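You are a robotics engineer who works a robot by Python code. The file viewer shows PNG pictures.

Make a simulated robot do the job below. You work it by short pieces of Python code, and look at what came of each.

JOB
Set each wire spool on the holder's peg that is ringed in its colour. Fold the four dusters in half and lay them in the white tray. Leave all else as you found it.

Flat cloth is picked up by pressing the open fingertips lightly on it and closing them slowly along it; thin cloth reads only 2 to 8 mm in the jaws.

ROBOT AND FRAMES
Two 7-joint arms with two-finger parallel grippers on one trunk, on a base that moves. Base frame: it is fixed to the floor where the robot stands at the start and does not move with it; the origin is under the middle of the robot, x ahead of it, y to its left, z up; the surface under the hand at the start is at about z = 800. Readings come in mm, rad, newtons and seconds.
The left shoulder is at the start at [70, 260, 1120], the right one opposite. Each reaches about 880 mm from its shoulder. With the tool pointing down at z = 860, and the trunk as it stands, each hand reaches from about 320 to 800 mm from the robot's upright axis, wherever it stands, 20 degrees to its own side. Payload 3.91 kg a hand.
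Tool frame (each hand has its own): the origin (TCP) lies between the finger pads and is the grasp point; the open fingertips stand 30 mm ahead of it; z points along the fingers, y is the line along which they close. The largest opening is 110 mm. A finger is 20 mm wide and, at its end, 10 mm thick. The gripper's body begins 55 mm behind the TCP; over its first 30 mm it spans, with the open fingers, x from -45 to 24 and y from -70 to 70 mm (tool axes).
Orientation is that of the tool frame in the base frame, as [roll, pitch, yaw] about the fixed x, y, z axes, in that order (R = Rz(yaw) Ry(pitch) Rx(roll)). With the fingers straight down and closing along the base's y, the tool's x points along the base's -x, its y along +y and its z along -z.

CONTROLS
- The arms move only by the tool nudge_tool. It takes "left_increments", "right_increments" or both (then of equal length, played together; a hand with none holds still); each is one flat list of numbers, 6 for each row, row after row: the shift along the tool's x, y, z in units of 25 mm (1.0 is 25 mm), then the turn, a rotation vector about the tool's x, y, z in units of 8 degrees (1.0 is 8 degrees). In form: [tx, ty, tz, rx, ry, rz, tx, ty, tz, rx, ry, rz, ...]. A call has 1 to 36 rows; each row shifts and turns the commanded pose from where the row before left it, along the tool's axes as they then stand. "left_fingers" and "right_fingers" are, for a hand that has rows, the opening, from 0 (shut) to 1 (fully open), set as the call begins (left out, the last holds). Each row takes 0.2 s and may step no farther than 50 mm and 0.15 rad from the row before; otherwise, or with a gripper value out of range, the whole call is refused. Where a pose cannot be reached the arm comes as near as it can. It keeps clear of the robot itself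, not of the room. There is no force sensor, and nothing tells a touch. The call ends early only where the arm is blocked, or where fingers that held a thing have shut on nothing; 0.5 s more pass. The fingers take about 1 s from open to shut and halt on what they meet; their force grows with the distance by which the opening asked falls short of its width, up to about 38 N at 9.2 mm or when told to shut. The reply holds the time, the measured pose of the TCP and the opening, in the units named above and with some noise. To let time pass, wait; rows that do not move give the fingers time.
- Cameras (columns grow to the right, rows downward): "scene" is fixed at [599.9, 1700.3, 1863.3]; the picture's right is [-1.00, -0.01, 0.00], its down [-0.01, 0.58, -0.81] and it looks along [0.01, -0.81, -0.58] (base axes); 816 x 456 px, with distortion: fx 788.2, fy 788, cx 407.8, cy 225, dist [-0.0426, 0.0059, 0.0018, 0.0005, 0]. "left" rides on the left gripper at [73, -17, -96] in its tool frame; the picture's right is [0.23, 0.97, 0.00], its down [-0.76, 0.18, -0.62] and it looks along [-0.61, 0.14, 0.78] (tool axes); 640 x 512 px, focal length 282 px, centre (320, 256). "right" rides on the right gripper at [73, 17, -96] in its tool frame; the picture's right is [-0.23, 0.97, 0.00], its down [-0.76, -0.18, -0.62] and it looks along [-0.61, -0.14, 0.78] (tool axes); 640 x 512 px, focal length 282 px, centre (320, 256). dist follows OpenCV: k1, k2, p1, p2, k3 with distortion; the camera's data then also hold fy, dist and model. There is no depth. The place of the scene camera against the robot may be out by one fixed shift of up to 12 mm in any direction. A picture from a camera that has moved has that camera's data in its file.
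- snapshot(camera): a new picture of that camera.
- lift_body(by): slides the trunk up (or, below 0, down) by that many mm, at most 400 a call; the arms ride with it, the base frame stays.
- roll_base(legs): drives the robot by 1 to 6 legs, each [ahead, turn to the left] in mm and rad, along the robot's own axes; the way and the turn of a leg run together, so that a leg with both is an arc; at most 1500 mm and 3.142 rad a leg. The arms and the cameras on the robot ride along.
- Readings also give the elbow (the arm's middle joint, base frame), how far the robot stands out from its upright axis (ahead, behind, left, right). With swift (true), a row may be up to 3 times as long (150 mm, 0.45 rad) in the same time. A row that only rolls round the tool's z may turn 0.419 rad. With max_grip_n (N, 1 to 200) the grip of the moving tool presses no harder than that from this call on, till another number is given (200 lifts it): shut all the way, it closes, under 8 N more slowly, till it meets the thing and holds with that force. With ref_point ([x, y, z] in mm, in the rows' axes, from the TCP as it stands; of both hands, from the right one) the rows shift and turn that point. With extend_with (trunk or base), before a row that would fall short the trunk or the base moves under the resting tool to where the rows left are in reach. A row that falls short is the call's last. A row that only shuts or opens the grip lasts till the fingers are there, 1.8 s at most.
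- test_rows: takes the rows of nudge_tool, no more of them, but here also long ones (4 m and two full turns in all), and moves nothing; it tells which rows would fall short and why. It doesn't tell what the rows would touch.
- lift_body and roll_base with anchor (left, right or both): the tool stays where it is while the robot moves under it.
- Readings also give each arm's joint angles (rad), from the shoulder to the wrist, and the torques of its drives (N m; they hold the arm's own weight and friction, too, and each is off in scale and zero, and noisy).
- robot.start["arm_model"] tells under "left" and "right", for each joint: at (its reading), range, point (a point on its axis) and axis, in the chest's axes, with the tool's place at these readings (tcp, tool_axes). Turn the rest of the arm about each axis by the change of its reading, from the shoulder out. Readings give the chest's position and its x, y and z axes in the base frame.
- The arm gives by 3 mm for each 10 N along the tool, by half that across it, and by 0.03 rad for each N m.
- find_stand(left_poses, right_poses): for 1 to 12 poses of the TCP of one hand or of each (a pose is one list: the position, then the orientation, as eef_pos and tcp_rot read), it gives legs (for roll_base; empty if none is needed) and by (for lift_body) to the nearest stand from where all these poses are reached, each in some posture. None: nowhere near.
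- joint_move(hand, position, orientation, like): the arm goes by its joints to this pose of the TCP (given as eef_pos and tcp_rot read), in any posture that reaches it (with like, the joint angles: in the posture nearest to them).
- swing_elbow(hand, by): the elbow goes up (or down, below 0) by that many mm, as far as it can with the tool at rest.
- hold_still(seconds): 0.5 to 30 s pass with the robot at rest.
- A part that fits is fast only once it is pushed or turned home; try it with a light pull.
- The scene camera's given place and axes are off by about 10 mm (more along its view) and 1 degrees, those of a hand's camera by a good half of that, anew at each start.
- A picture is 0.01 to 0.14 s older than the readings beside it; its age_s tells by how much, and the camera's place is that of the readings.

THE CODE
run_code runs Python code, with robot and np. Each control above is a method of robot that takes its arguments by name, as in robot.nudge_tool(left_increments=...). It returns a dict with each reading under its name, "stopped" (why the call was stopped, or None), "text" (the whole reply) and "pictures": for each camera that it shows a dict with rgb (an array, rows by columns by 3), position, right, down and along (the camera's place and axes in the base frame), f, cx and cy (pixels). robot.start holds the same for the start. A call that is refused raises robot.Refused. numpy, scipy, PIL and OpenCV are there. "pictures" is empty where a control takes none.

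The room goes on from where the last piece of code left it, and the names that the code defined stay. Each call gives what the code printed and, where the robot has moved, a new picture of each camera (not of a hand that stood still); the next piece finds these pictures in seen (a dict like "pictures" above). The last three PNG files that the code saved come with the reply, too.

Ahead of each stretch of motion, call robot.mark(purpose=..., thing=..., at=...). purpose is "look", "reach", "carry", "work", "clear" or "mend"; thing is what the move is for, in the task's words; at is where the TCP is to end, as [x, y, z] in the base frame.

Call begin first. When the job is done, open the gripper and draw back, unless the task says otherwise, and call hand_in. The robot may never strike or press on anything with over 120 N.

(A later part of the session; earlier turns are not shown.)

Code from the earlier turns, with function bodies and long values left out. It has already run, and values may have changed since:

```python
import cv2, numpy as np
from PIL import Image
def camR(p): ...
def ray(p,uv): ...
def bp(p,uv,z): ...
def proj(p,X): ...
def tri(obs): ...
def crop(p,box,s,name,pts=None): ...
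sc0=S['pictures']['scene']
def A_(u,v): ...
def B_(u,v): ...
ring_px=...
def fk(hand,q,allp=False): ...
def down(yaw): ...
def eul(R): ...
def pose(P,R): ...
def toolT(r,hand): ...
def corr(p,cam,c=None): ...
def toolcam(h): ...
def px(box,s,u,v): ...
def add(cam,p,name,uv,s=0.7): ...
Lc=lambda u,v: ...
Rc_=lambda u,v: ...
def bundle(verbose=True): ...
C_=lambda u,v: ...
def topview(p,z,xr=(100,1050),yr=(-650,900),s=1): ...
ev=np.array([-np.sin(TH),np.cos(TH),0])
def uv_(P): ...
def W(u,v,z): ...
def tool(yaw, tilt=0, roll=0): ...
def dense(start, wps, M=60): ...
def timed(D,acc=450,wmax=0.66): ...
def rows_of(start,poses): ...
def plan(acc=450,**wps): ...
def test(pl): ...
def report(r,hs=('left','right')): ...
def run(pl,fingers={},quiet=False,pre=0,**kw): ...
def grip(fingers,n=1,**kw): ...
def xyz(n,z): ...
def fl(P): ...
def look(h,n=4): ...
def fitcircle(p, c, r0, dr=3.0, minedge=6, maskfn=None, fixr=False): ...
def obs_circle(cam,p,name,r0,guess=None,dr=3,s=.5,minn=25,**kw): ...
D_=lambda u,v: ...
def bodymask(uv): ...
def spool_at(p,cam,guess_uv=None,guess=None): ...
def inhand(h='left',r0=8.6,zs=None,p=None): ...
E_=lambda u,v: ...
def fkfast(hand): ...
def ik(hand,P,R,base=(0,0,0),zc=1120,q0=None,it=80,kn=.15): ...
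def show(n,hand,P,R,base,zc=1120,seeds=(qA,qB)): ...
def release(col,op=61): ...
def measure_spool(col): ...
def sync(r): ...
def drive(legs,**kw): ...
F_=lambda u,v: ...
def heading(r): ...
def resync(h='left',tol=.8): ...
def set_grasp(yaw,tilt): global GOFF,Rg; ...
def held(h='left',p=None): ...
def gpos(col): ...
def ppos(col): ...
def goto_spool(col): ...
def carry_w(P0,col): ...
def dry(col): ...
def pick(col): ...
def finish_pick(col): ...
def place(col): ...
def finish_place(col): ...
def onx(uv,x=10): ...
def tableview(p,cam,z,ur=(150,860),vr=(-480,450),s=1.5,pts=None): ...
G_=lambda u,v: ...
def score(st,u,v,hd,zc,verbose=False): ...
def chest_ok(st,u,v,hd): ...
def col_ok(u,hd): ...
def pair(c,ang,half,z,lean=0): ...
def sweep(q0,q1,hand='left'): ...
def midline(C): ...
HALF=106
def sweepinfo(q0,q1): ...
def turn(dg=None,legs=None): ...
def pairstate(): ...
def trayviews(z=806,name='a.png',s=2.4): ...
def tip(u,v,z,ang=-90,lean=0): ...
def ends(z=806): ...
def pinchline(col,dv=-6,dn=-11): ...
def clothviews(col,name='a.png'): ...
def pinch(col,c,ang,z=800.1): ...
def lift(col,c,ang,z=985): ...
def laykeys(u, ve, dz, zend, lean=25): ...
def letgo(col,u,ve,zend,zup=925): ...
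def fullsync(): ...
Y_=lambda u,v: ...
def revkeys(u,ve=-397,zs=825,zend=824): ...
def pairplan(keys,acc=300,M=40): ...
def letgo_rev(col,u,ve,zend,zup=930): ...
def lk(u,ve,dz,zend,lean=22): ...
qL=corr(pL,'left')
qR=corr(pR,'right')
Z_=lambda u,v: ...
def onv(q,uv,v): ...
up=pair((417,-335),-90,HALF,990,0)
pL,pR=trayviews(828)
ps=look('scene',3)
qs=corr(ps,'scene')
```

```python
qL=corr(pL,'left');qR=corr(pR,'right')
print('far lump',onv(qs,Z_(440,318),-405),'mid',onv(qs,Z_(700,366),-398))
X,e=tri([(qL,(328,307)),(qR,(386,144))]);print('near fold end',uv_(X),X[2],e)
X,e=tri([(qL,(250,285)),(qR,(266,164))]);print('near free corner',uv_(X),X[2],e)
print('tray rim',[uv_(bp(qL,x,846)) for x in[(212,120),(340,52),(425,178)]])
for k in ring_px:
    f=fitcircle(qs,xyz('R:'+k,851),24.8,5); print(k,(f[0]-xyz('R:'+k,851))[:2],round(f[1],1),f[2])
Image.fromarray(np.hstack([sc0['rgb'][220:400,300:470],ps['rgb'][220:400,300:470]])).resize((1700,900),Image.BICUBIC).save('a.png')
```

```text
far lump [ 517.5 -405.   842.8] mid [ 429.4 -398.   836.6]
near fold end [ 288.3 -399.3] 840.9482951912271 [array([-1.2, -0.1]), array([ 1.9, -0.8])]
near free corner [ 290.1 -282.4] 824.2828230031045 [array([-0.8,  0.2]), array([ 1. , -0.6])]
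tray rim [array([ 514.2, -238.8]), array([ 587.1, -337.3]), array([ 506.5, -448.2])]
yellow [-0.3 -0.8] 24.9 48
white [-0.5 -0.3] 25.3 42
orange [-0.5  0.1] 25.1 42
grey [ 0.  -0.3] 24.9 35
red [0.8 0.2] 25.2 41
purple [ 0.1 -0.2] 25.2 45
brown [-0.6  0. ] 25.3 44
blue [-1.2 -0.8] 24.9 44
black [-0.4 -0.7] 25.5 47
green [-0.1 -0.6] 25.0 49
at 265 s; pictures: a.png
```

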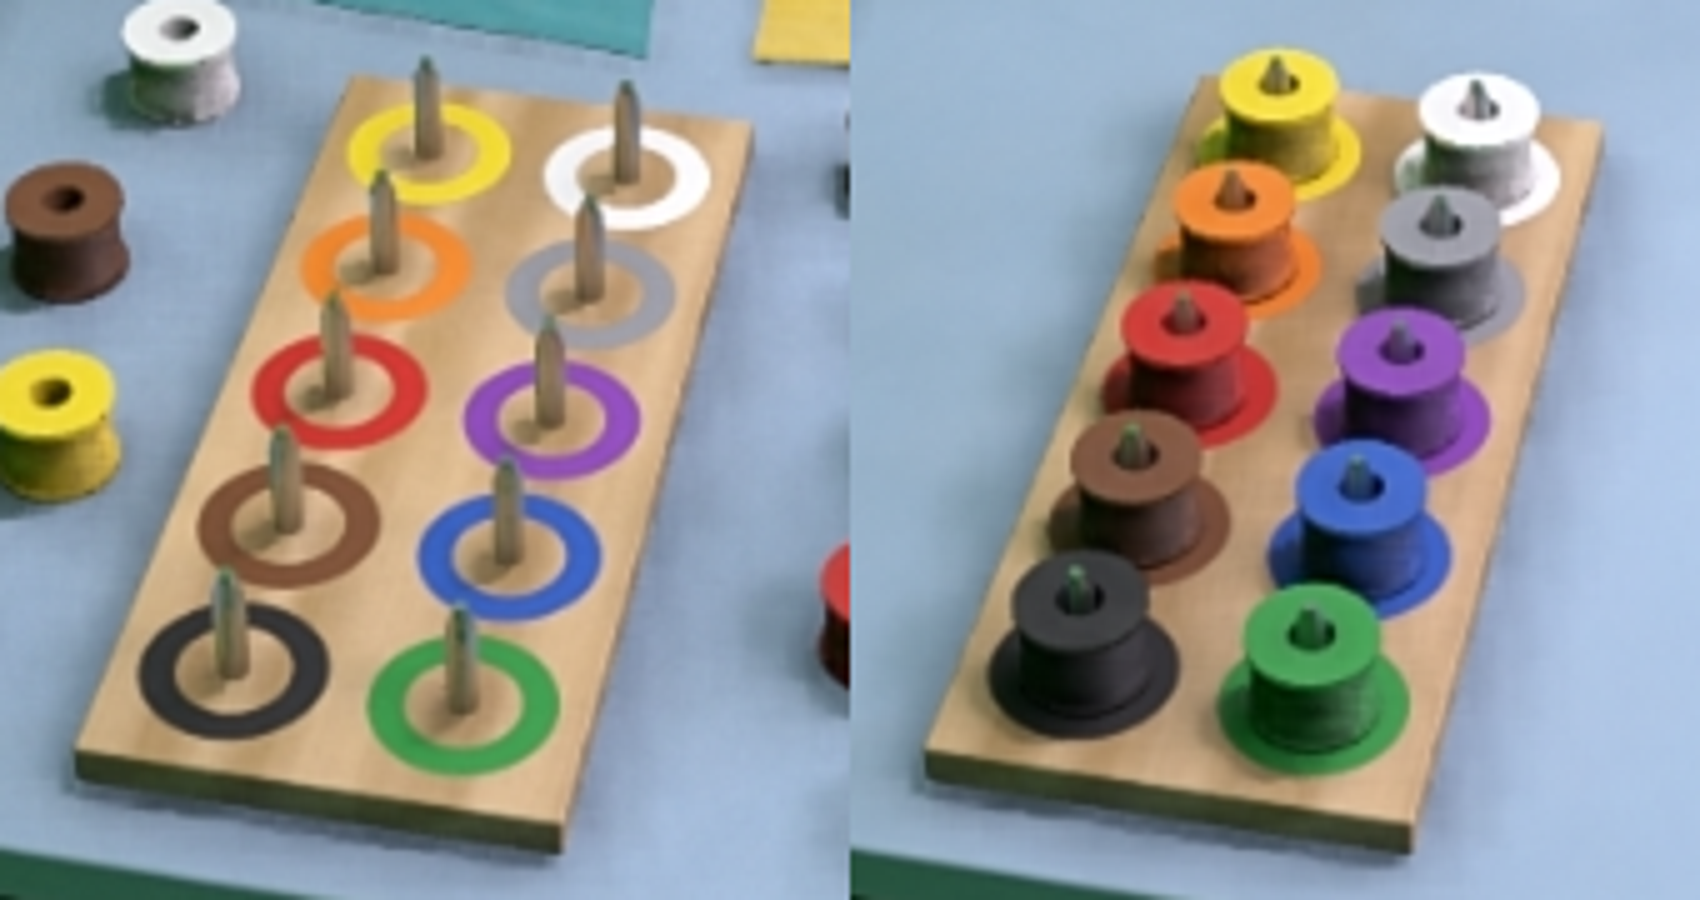

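Request:
hand_in()

```text
Handed in.
```

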